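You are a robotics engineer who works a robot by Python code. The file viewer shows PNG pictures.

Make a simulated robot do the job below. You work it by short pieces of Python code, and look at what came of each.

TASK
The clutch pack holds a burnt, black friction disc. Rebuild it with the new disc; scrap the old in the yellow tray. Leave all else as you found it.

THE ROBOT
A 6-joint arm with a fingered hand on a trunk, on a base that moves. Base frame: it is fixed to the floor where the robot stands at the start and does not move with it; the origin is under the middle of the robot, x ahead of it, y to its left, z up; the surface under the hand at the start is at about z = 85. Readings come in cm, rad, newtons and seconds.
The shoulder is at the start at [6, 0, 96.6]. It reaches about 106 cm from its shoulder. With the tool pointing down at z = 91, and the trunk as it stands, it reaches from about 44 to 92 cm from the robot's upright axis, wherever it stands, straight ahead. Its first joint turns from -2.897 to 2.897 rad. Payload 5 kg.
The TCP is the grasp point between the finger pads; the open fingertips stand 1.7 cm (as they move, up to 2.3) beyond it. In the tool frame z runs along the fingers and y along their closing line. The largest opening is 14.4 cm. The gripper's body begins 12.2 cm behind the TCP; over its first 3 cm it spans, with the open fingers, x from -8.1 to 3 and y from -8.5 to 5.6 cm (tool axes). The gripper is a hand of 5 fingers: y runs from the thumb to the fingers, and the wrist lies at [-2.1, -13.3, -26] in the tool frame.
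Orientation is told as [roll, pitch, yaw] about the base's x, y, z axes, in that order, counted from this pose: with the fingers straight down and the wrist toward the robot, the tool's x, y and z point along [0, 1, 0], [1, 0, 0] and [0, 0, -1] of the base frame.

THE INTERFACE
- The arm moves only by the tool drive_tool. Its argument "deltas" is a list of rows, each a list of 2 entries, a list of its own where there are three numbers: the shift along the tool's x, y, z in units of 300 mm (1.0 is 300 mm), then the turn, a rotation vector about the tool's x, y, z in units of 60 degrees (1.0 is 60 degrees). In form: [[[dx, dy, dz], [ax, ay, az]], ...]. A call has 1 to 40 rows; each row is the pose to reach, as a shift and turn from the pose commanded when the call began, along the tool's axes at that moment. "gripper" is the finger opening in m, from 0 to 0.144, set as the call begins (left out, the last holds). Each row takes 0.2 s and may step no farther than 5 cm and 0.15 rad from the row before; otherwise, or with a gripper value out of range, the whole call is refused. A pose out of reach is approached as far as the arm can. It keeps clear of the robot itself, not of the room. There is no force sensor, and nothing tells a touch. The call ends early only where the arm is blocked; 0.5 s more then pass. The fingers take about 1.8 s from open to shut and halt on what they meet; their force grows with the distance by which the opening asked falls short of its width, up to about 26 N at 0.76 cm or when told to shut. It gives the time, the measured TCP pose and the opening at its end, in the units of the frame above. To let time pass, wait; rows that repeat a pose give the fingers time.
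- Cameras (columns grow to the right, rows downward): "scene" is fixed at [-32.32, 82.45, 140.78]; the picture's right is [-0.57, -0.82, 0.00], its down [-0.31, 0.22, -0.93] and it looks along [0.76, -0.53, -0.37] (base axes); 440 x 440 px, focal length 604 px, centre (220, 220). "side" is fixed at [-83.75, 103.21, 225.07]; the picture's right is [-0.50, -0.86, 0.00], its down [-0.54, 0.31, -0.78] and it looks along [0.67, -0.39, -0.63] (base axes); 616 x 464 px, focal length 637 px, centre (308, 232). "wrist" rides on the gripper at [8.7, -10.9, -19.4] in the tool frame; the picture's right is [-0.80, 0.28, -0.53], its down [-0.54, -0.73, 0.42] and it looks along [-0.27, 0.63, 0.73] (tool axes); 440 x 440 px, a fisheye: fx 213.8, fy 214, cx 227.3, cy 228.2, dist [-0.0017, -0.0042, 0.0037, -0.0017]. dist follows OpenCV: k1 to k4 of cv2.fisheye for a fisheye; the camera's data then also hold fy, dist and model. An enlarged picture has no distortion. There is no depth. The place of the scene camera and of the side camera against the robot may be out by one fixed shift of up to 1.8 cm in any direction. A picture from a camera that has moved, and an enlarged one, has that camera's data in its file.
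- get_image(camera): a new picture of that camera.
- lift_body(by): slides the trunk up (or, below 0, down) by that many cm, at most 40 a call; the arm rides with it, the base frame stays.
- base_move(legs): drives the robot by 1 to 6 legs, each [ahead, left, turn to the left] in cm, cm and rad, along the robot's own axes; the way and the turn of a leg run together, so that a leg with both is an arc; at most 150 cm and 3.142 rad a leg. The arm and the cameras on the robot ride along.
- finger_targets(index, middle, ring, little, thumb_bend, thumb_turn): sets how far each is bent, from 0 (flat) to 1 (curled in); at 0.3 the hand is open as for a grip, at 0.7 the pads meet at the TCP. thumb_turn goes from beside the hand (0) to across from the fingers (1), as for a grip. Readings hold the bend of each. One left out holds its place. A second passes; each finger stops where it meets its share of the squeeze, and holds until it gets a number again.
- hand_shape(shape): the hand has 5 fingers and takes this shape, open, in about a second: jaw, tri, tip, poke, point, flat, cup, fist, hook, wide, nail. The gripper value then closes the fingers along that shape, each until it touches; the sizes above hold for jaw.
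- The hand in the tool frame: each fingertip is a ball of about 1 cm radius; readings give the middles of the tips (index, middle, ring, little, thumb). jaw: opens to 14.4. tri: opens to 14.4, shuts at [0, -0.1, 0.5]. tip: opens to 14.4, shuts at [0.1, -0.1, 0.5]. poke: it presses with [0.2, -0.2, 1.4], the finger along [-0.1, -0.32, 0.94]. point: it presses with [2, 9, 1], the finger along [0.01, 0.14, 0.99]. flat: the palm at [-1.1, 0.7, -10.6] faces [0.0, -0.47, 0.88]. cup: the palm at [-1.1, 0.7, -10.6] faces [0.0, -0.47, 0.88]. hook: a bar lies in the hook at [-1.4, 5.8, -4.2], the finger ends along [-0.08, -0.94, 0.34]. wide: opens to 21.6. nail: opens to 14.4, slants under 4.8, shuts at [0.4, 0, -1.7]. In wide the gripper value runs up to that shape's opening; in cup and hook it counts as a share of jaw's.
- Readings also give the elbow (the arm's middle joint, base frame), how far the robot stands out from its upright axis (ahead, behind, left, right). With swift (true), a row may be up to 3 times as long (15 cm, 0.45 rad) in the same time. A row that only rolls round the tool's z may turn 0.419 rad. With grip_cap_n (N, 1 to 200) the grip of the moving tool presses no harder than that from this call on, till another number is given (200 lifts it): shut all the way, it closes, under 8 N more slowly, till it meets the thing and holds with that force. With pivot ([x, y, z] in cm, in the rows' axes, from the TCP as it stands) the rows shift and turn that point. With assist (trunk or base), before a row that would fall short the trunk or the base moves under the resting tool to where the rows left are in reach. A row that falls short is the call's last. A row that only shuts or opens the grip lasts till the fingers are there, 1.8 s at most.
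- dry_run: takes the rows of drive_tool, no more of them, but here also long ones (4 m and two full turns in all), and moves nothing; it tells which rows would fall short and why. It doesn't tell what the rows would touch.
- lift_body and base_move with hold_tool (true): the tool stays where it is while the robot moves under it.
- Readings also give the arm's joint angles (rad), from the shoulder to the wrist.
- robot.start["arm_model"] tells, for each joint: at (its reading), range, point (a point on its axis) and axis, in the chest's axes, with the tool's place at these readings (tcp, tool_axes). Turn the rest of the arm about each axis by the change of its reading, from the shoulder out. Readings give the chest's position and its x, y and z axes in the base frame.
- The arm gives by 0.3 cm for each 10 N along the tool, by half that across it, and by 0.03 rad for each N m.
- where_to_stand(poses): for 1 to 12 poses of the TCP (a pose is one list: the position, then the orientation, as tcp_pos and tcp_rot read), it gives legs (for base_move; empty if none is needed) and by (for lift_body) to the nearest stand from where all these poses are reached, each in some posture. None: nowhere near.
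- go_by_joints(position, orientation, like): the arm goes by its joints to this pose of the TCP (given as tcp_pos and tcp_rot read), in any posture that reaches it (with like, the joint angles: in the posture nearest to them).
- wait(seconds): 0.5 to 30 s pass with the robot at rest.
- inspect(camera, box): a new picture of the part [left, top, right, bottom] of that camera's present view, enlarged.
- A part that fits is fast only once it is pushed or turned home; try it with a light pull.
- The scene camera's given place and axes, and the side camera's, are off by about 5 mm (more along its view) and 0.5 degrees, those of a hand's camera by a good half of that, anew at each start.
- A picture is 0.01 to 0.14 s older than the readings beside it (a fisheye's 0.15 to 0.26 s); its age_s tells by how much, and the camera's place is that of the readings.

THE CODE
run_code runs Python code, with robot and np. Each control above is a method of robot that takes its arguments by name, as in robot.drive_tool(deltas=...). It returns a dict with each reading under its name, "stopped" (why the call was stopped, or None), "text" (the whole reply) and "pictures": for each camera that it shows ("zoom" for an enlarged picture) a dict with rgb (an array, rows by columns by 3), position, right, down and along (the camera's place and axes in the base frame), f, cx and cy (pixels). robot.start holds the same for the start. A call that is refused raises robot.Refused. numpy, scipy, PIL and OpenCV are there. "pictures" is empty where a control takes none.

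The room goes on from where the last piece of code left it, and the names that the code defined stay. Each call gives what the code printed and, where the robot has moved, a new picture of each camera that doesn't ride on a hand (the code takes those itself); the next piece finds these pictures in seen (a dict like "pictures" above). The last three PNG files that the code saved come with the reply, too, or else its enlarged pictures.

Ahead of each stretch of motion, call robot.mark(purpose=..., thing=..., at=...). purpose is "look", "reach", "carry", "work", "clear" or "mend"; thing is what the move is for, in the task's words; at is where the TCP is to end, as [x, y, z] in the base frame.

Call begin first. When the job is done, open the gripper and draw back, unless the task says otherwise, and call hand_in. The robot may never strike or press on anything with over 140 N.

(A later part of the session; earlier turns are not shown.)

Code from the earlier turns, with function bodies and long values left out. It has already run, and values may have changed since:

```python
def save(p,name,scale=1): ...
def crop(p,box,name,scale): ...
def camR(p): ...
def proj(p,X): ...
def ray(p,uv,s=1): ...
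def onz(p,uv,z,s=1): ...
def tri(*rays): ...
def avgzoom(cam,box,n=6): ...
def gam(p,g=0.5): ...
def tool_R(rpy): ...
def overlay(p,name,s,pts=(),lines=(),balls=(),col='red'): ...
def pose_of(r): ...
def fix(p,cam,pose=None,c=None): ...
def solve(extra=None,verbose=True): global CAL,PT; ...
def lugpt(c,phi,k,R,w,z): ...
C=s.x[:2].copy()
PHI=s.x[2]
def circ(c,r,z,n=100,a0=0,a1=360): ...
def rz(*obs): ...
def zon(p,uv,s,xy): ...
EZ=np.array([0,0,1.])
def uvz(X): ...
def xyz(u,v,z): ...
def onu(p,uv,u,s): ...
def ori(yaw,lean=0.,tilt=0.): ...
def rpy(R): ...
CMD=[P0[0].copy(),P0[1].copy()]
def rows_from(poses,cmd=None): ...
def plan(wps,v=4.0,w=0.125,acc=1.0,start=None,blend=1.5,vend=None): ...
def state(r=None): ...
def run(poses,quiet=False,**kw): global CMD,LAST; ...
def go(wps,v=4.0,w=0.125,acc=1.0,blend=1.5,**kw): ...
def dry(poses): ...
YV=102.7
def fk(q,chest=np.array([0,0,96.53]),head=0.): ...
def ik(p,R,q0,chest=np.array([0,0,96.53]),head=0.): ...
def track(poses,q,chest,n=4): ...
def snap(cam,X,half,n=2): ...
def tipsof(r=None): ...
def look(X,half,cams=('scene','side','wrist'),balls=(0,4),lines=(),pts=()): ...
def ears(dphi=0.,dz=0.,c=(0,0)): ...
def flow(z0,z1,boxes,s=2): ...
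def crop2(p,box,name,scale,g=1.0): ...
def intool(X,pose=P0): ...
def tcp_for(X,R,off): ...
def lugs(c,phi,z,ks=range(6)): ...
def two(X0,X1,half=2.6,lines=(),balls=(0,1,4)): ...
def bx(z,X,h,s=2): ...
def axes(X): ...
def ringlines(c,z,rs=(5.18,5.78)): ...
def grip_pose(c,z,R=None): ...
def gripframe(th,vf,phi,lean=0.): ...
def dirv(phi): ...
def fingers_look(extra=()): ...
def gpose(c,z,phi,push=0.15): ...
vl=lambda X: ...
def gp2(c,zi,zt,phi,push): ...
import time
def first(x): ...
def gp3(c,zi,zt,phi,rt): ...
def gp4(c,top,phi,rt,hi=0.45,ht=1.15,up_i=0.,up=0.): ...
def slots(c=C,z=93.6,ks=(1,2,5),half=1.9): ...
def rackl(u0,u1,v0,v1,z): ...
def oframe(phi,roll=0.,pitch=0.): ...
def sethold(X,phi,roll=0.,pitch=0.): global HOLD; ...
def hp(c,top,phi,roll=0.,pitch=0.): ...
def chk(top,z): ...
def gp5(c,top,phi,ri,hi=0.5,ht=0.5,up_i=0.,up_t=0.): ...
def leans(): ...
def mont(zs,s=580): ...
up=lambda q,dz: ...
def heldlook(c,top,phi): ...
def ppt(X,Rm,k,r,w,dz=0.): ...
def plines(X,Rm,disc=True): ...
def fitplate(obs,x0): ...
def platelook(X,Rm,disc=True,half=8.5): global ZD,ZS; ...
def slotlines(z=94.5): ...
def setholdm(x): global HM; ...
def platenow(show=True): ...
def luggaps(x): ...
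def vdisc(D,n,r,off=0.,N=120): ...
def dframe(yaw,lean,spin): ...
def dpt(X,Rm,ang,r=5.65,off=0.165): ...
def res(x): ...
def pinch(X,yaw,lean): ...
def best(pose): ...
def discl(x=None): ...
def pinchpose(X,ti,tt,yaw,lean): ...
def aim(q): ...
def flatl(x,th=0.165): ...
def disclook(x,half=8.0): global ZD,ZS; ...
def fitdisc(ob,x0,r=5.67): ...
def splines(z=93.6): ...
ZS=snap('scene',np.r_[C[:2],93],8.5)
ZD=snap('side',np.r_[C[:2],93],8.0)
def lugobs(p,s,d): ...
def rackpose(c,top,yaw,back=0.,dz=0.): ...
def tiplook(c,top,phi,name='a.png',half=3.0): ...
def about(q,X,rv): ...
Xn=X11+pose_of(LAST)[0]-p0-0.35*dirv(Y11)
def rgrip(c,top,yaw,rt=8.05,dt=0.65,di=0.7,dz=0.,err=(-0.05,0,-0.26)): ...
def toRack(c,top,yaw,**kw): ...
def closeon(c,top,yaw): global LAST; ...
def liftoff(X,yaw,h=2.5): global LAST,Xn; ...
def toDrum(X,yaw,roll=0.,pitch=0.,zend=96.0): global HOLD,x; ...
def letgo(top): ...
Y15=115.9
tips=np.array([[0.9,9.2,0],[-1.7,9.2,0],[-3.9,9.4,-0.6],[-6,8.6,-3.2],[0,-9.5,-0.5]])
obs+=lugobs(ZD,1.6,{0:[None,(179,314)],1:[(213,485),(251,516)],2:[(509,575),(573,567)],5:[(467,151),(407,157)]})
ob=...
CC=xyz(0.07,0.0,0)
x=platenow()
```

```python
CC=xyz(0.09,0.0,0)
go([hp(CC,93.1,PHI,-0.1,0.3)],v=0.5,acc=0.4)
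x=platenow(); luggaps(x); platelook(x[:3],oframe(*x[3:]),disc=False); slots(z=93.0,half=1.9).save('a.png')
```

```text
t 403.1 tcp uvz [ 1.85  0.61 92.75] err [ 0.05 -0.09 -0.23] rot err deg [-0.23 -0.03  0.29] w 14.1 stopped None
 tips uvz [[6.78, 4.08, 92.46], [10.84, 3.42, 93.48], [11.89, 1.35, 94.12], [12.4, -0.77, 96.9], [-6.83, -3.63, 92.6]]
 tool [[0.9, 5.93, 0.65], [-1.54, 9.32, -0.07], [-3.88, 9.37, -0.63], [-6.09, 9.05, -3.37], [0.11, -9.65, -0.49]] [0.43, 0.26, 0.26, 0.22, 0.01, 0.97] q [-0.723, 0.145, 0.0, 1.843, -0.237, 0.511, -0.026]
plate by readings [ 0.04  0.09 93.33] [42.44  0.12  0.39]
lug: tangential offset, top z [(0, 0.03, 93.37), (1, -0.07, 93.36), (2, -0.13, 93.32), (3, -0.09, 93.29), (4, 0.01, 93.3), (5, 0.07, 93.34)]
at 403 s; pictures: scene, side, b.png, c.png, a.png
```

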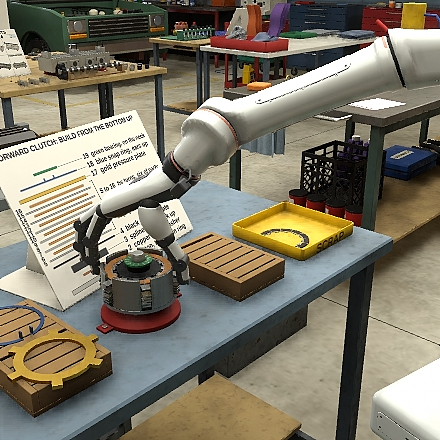

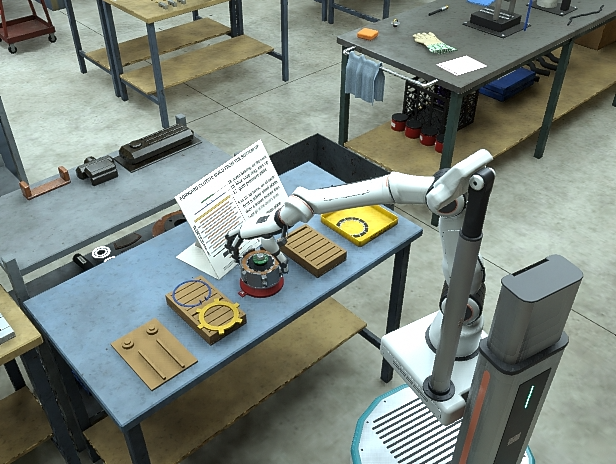

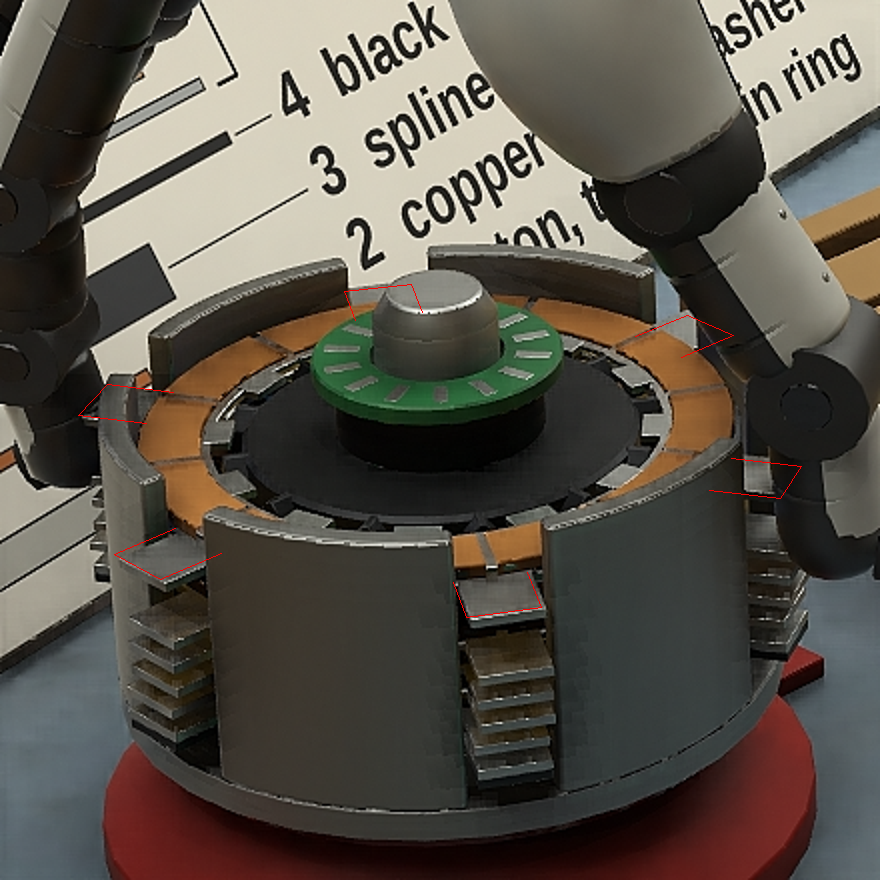

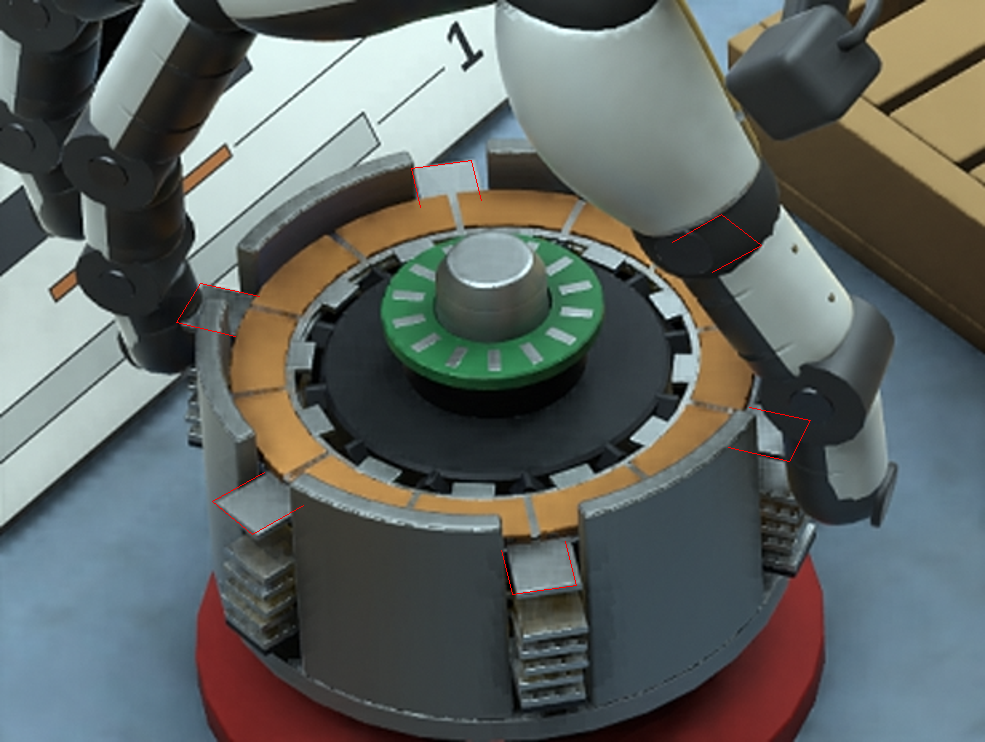

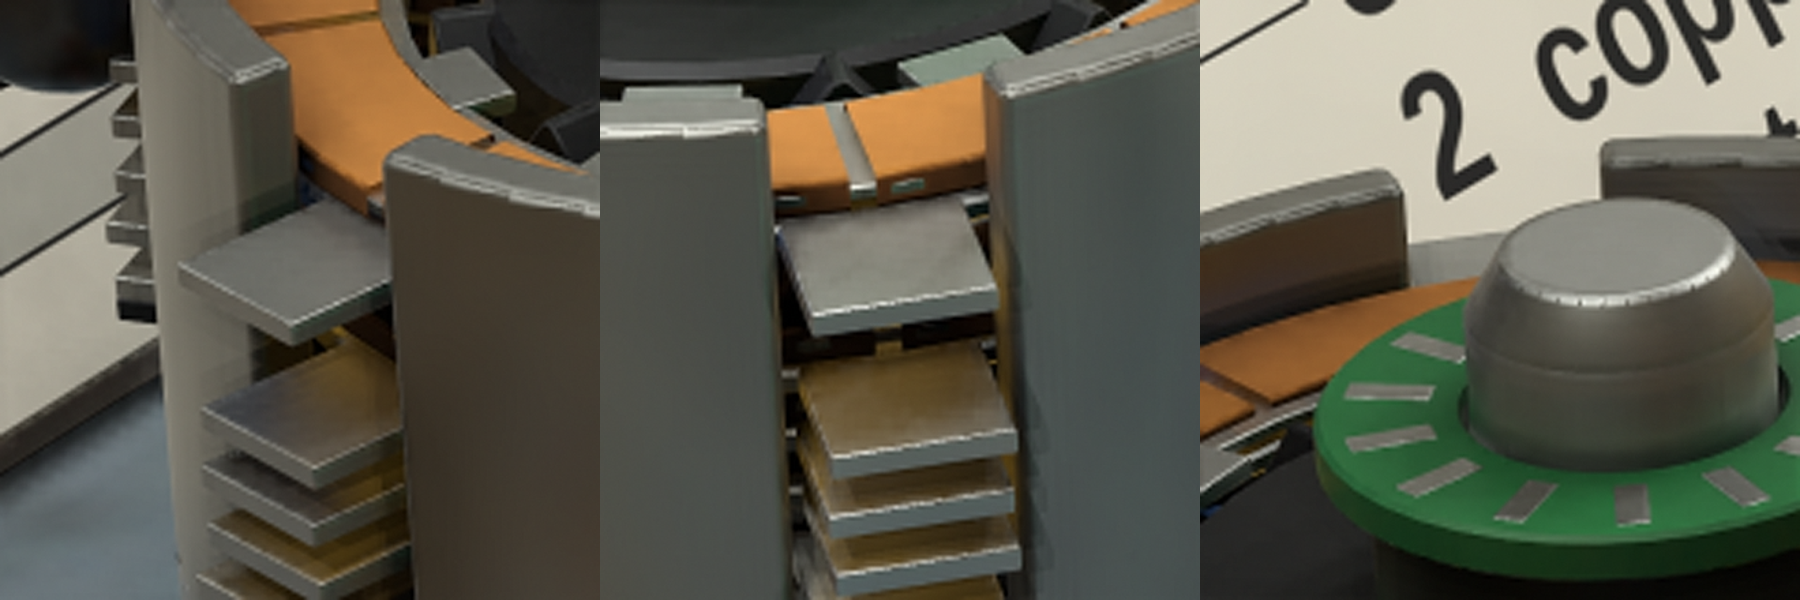

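```python
letgo(92.62)
XG=xyz(-6.2,20.95,89.48)
platelook(XG,oframe(YV),disc=False,half=8.7)
```

```text
t 406.0 tcp uvz [ 1.2   0.32 94.82] err [ 0.18 -0.09 -0.1 ] rot err deg [-0.13 -0.24  0.18] w 17.12 stopped None
 tips uvz [[9.22, 5.42, 95.8], [10.47, 3.21, 95.78], [11.56, 1.23, 96.33], [12.01, -0.93, 99.22], [-7.41, -3.98, 94.71]]
 tool [[0.92, 9.5, -0.42], [-1.62, 9.62, -0.31], [-3.9, 9.73, -0.79], [-6.11, 9.33, -3.64], [0.04, -9.61, -0.49]] [0.26, 0.25, 0.24, 0.18, 0.01, 1.0] q [-0.724, 0.112, 0.0, 1.827, -0.246, 0.574, -0.051]
at 406 s; pictures: scene, side, a.png, b.png, c.png
```

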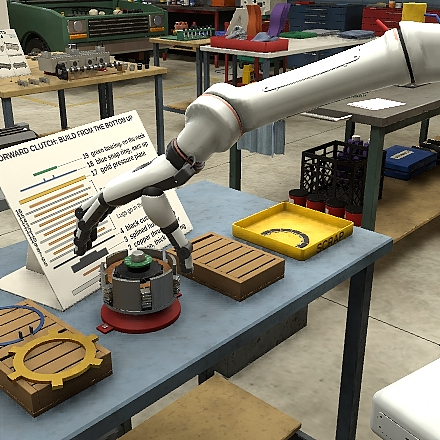

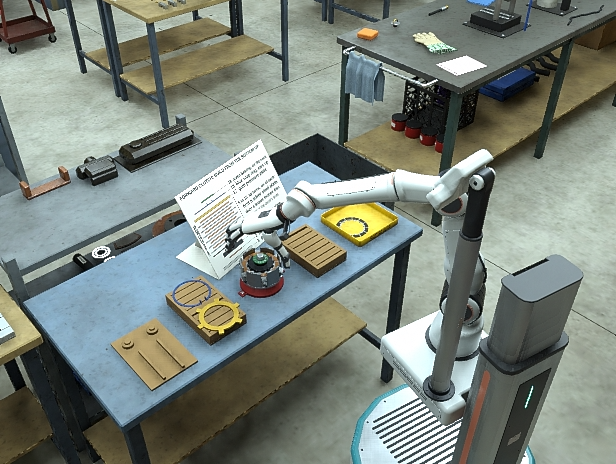

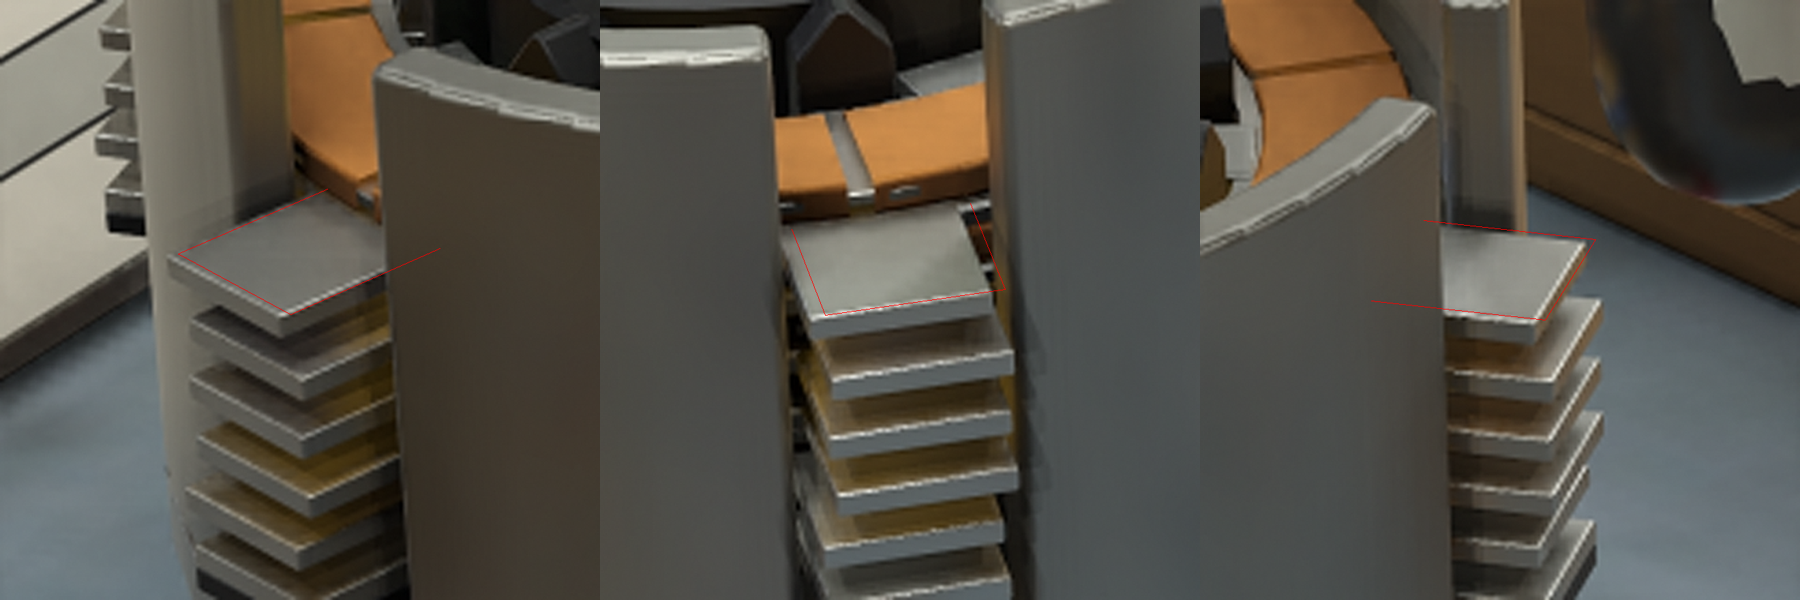

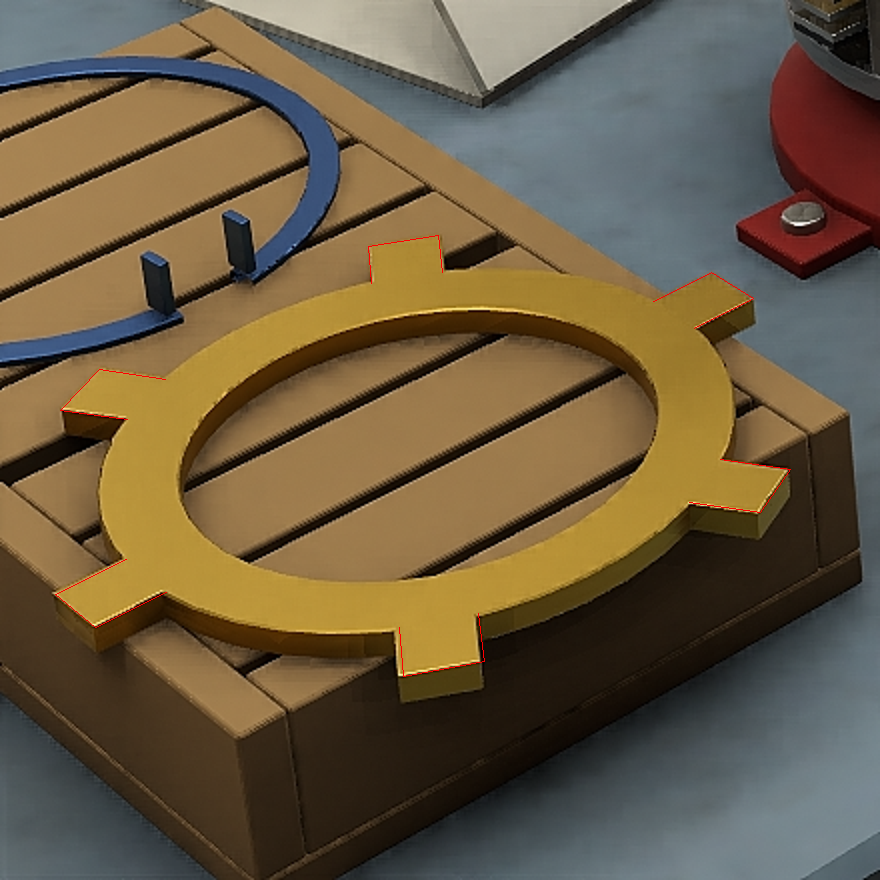

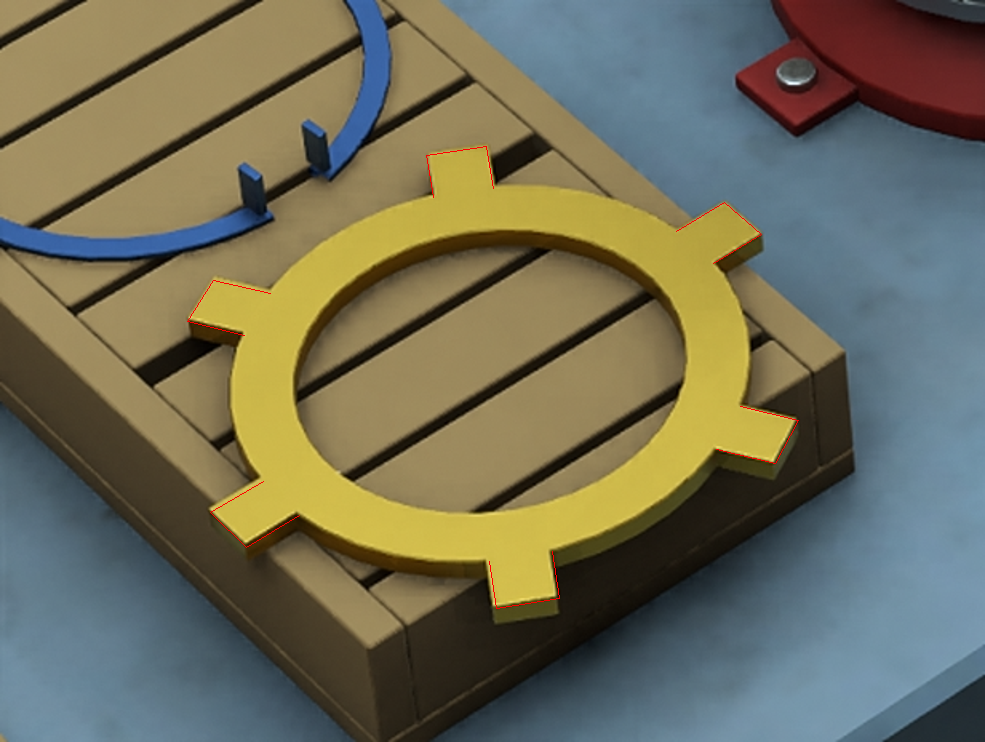

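```python
cG=xyz(-6.2,20.95,0); TG=89.48
kw=dict(dt=0.62,di=0.68,err=(0.06,0.03,-0.2))
g=rgrip(cG,TG,YV,rt=7.6,**kw)
wps=[up(tuple(CMD),2.4),rgrip(cG,TG,YV,rt=8.6,dz=7.3,**kw),rgrip(cG,TG,YV,rt=8.6,dz=0.5,**kw)+(2.0,),rgrip(cG,TG,YV,rt=8.2,**kw)+(0.7,)]
P=plan(wps,v=4,w=0.125,acc=1.0,blend=0.6)
cl=min(max(np.linalg.norm(t[:2]-C[:2])-7.45,t[2]-95.5) for p,R in P for t in p+tips@R.T); print(cl); assert cl>0.5
robot.mark(purpose='reach',thing='gold pressure plate',at=list(map(float,g[0])))
run(P,gripper=0.165)
tiplook(cG,TG,YV)
z_=snap('side',XG,11); overlay(z_,'b.png',1.6,balls=[(t,0.95) for t in tipsof()[[0,4]]])
```

```text
0.7404179727834181
t 410.0 tcp uvz [-5.67 22.37 89.16] err [ 0.05 -0.17 -0.29] rot err deg [-0.06 -0.01  0.19] w 16.52 stopped None
 tips uvz [[-6.04, 31.55, 89.95], [-3.58, 31.53, 89.83], [-1.29, 31.46, 90.41], [0.92, 30.77, 93.16], [-6.24, 12.95, 88.83]]
 tool [[0.89, 9.18, -0.18], [-1.57, 9.29, -0.06], [-3.86, 9.39, -0.63], [-6.11, 9.01, -3.41], [0.03, -9.44, -0.29]] [0.27, 0.26, 0.25, 0.22, 0.08, 0.98] q [-0.88, 0.546, 0.0, 1.372, 0.454, 0.988, -1.501]
index r 10.6 side -0.17 depth -0.47
thumb r -8.0 side 0.05 depth 0.65
at 410 s; pictures: scene, side, a.png, b.png
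```

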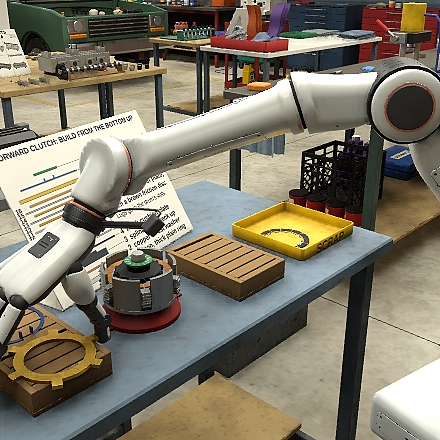

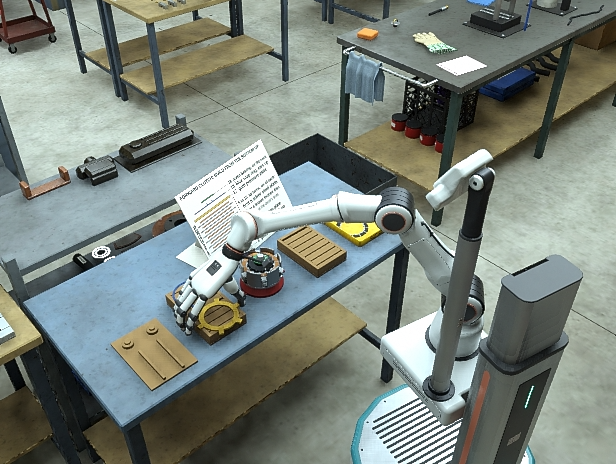

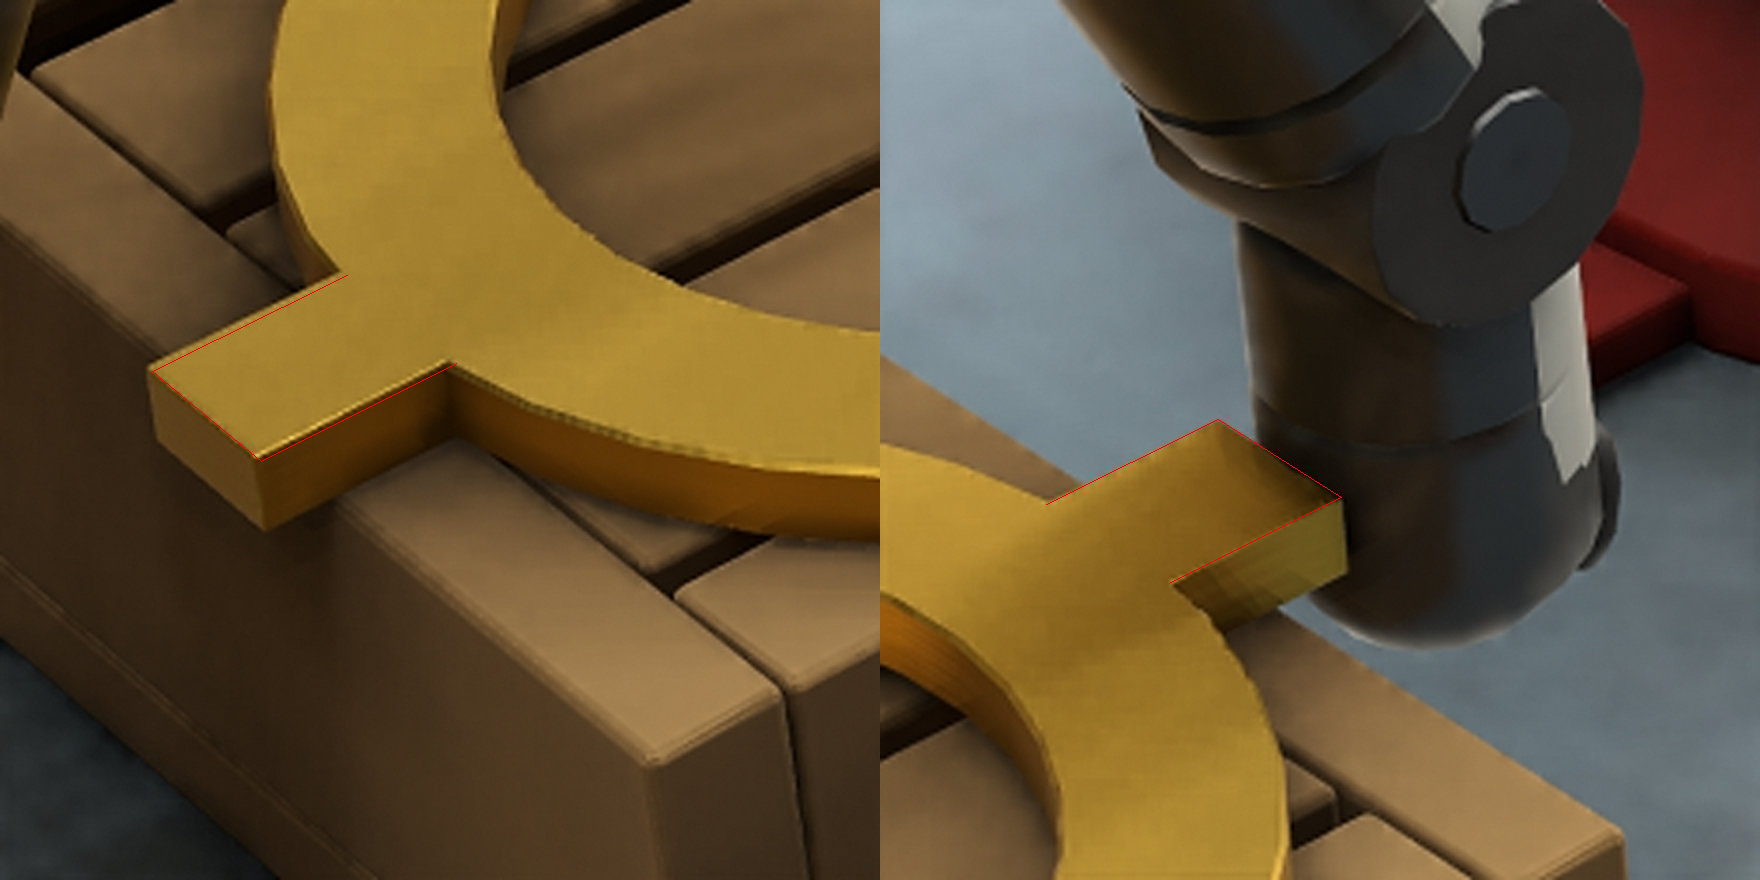

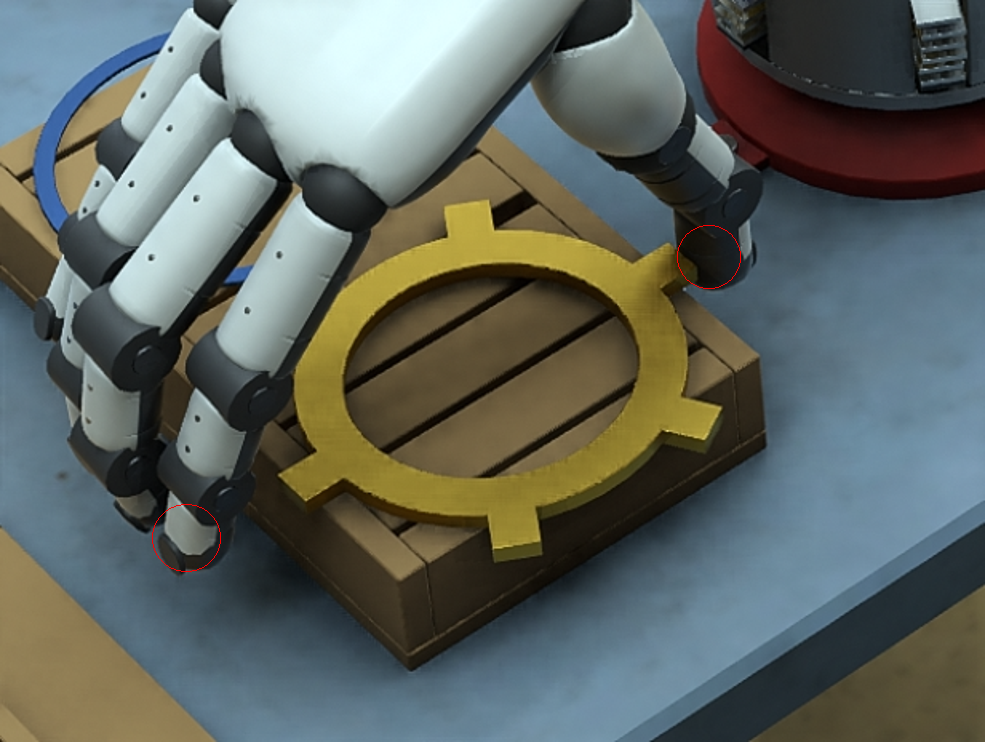

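```python
go([(CMD[0]+0.5*dirv(YV)-0.06*EZ,CMD[1])],v=0.35,acc=0.25,quiet=True)
closeon(cG,TG,YV)
```

```text
t 412.5 tcp uvz [-5.66 22.67 89.18] err [ 0.03  0.02 -0.37] rot err deg [-0.06 -0.01  0.19] w 14.43 stopped None
 tips uvz [[-6.13, 29.13, 89.16], [-3.56, 31.83, 89.85], [-1.28, 31.77, 90.43], [0.94, 31.08, 93.18], [-6.22, 13.15, 88.96]]
 tool [[0.84, 6.41, 0.44], [-1.57, 9.29, -0.06], [-3.86, 9.39, -0.63], [-6.11, 9.01, -3.41], [0.02, -9.53, -0.41]] [0.4, 0.26, 0.25, 0.22, 0.06, 0.97] q [-0.885, 0.555, 0.0, 1.361, 0.452, 0.986, -1.494]
index r 8.18 side -0.08 depth 0.32
thumb r -7.8 side 0.03 depth 0.52
at 413 s; pictures: scene, side, a.png, b.png
```

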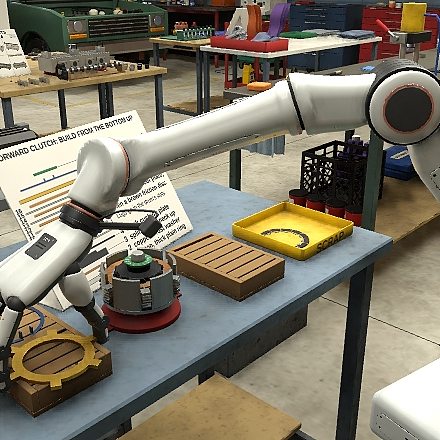

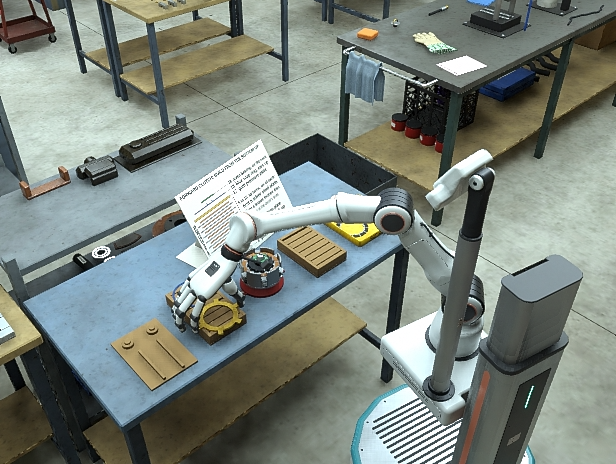

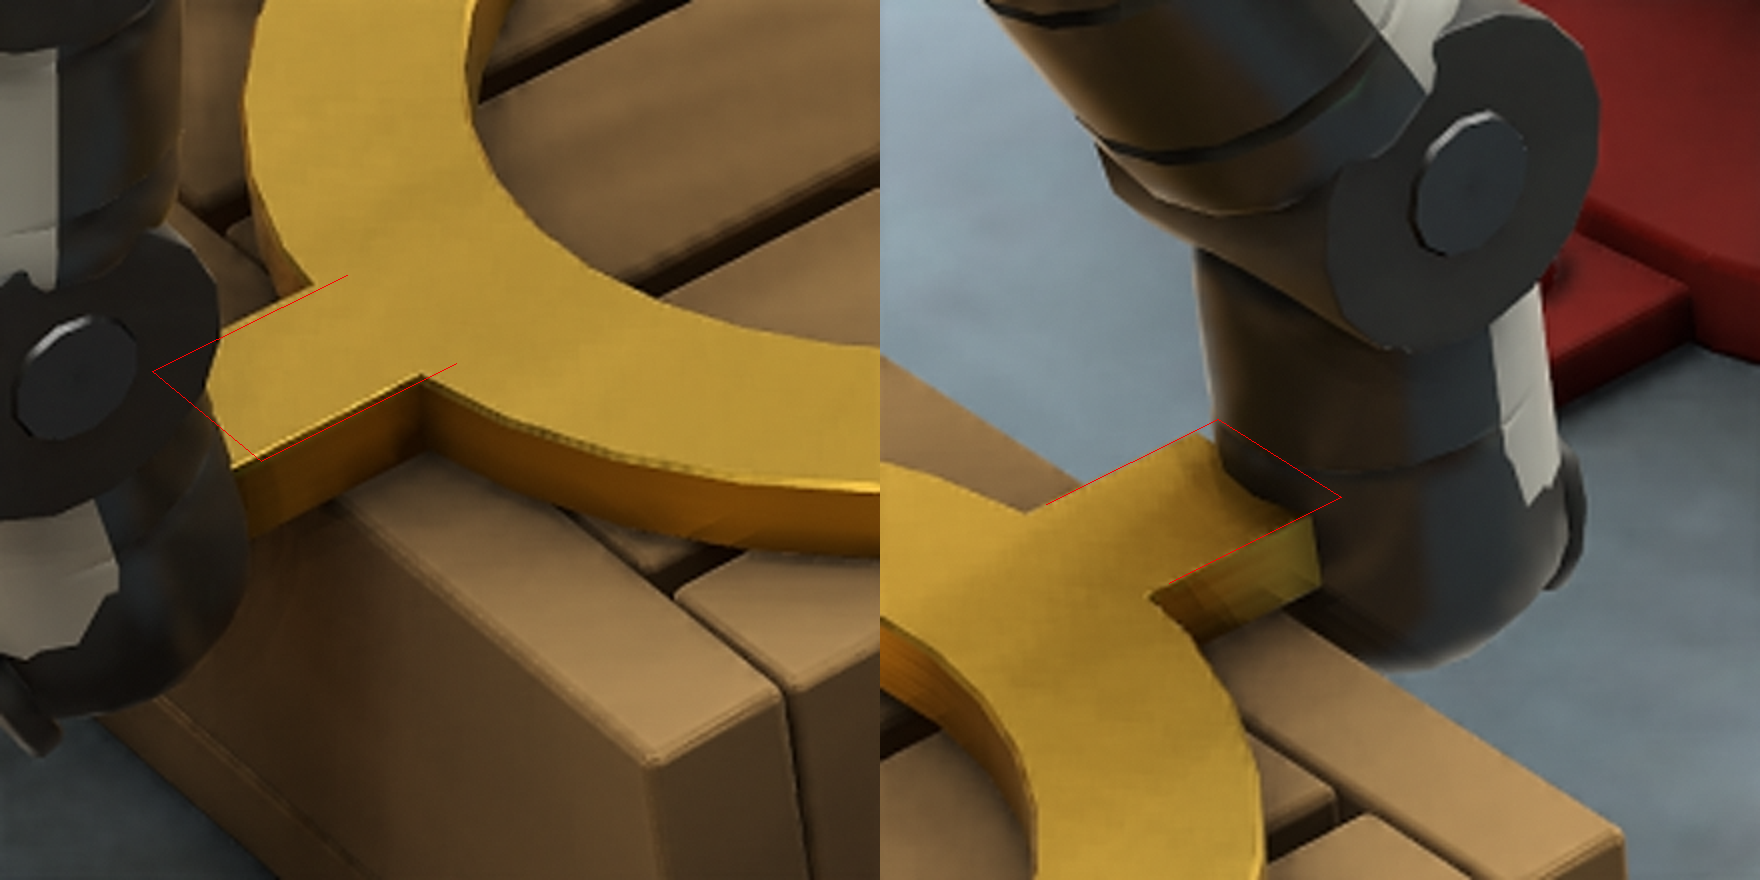

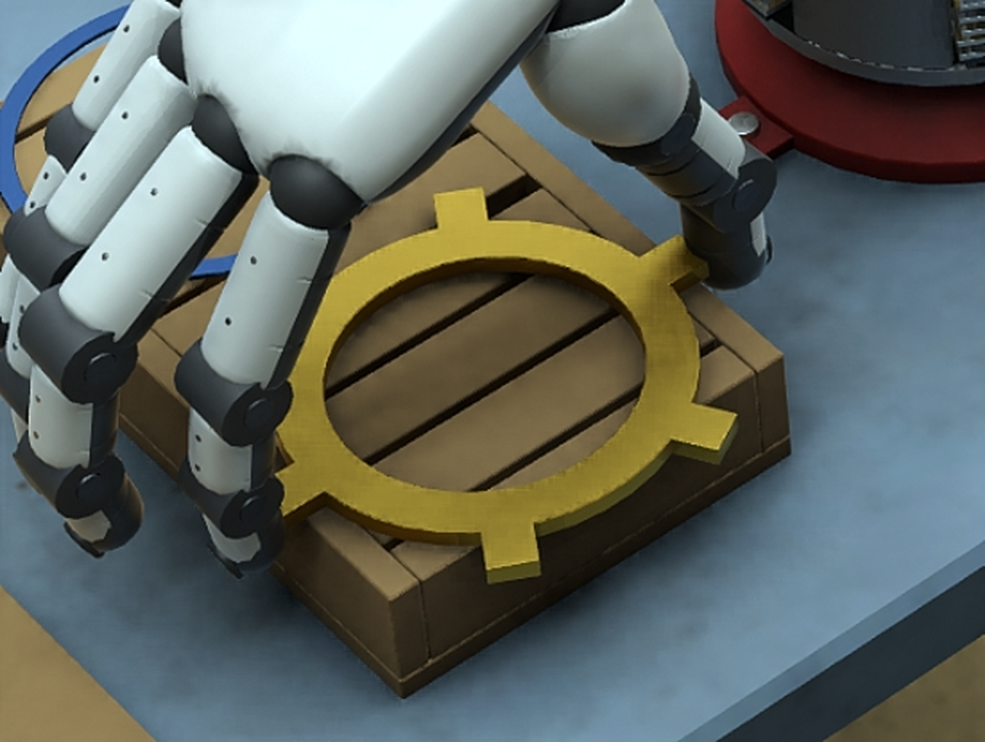

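```python
LAST=robot.finger_targets(index=0.487)
snap('scene',XG,3,n=1); time.sleep(1)
robot.mark(purpose='carry',thing='gold pressure plate, back into the drum',at=list(map(float,np.r_[C[:2]+1.6*dirv(PHI)[:2],93.3])))
p0=pose_of(LAST)[0]
go([up(tuple(CMD),0.6)+(0.4,),up(tuple(CMD),2.3)+(0.9,)],v=1.0,acc=0.4,blend=0.1)
Xn=XG+0.15*dirv(YV)+pose_of(LAST)[0]-p0
platelook(Xn,oframe(YV),disc=False,half=8.7); tiplook(Xn,Xn[2],YV)
```

```text
t 414.8 tcp uvz [-5.58 22.57 91.41] err [-0.05  0.12 -0.3 ] rot err deg [-0.05  0.11  0.2 ] w 14.32 stopped None
 tips uvz [[-6.07, 28.83, 91.4], [-3.48, 31.73, 92.09], [-1.2, 31.67, 92.67], [1.01, 30.98, 95.42], [-6.08, 12.96, 91.16]]
 tool [[0.85, 6.21, 0.42], [-1.57, 9.29, -0.06], [-3.86, 9.39, -0.63], [-6.11, 9.01, -3.41], [-0.04, -9.62, -0.39]] [0.41, 0.26, 0.25, 0.22, 0.05, 0.97] q [-0.885, 0.539, 0.0, 1.33, 0.412, 1.03, -1.466]
index r 7.84 side -0.08 depth 0.31
thumb r -8.04 side -0.04 depth 0.55
at 415 s; pictures: scene, side, b.png, c.png, a.png
```

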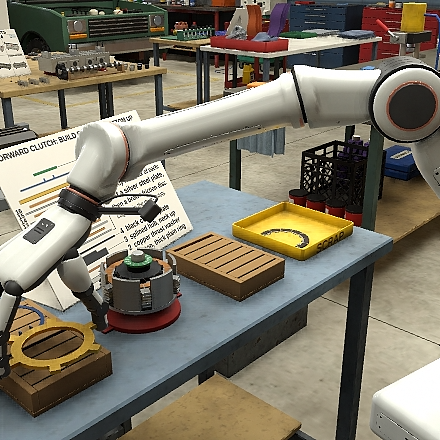

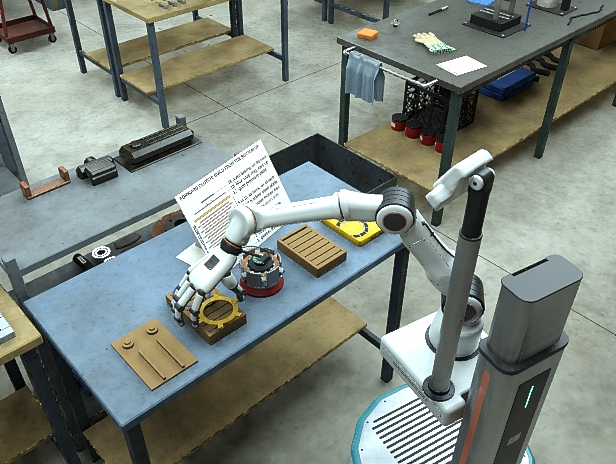

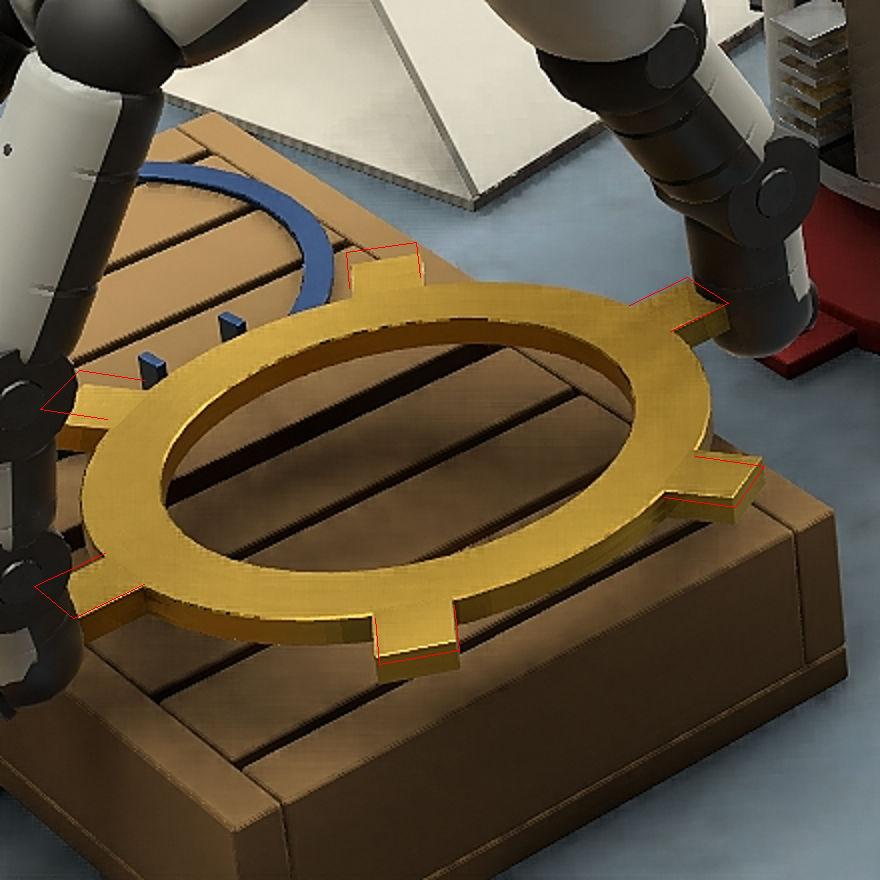

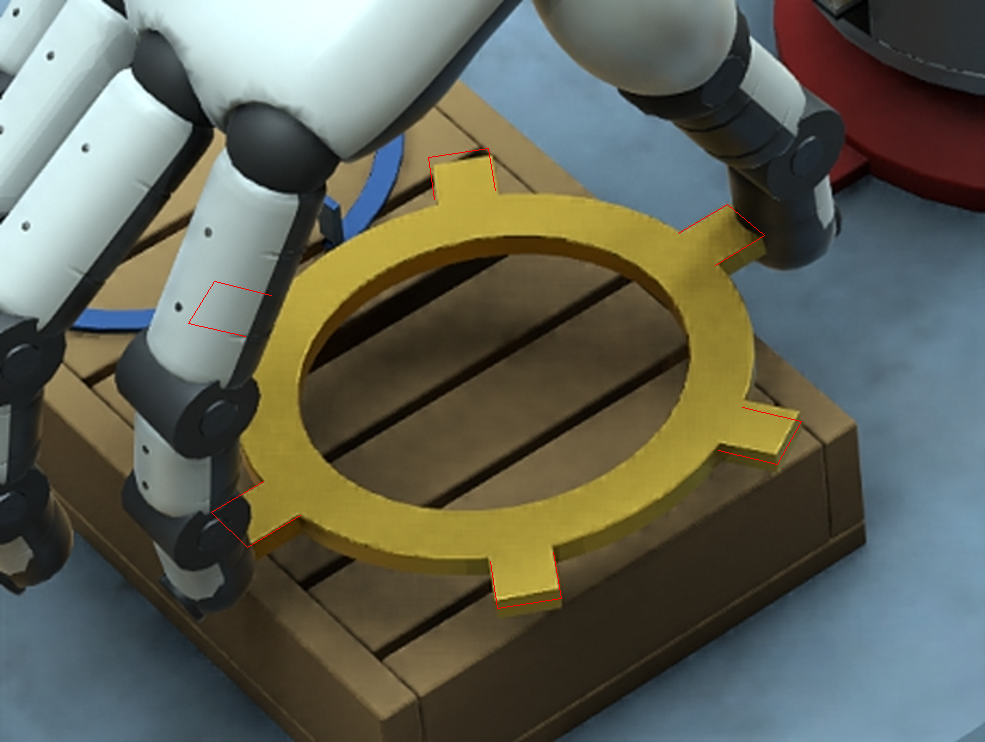

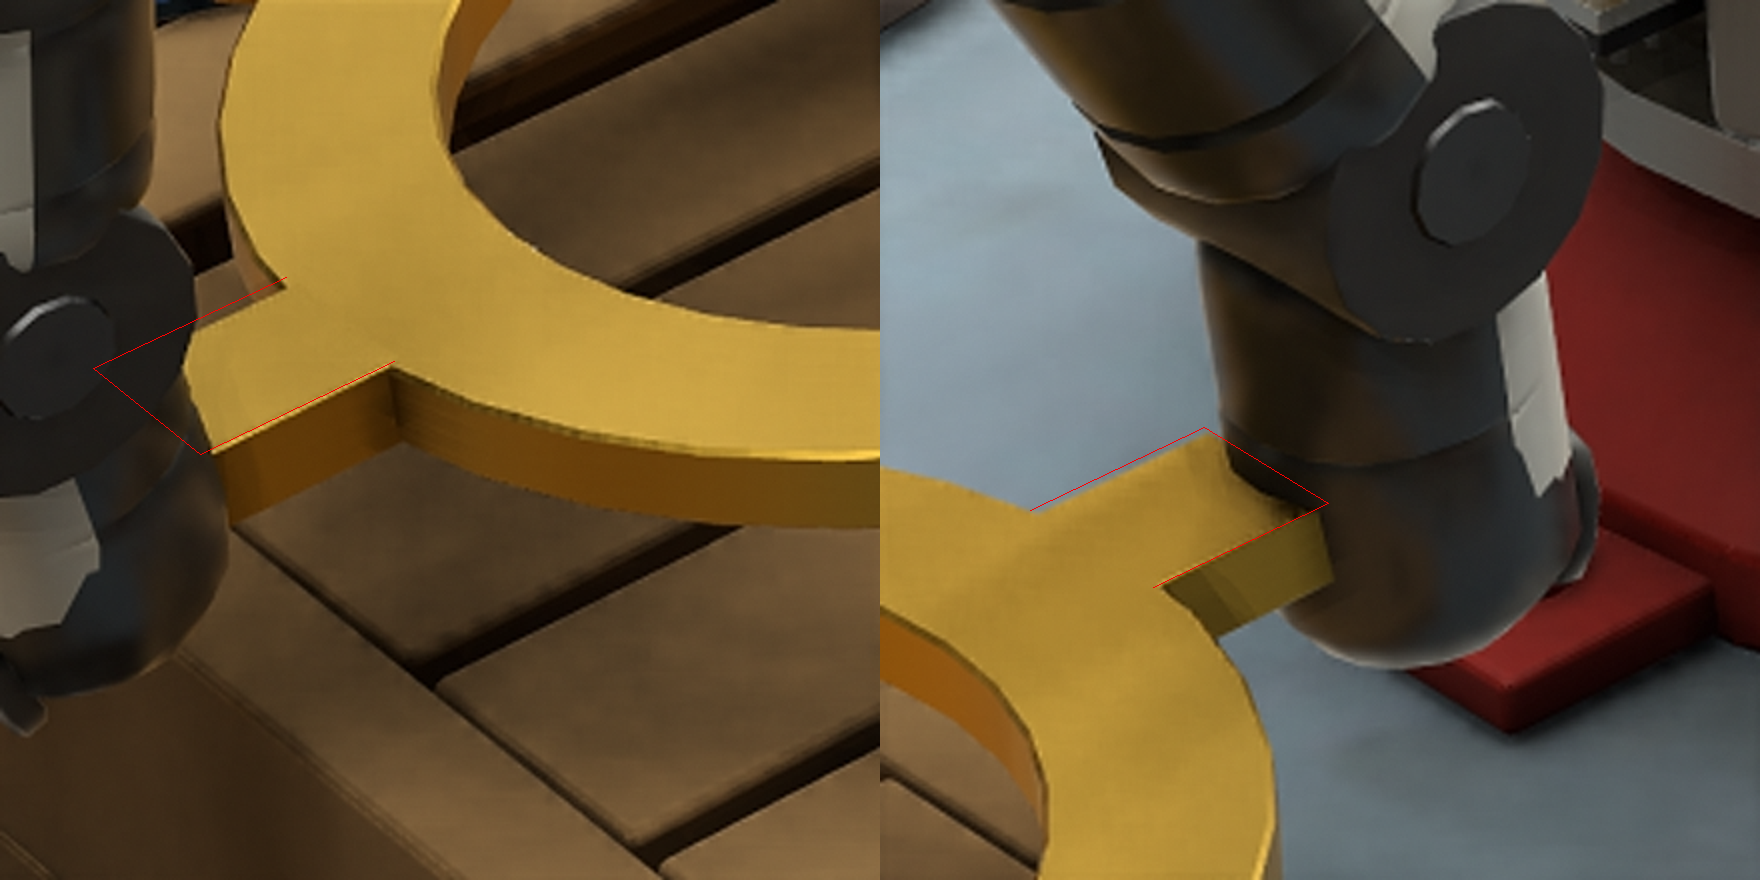

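```python
toDrum(Xn+0.1*EZ-0.06*dirv(YV+90),YV,2.4,0.,zend=96.4)
```

```text
t 418.5 tcp uvz [ 1.56  0.15 96.23] err [ 0.06  0.18 -0.21] rot err deg [-0.39 -0.1   0.1 ] w 14.32 stopped None
 tips uvz [[6.74, 3.71, 96.21], [10.53, 2.93, 97.0], [11.61, 0.93, 97.66], [12.06, -1.24, 100.48], [-7.01, -4.21, 95.95]]
 tool [[0.85, 6.21, 0.42], [-1.57, 9.29, -0.06], [-3.86, 9.39, -0.63], [-6.11, 9.01, -3.41], [-0.04, -9.62, -0.39]] [0.41, 0.26, 0.25, 0.22, 0.04, 0.97] q [-0.724, 0.105, 0.0, 1.806, -0.262, 0.599, -0.052]
plate by readings [-0.06 -0.18 96.61] [42.63  0.39  0.11]
at 418 s; pictures: scene, side, b.png, c.png
```

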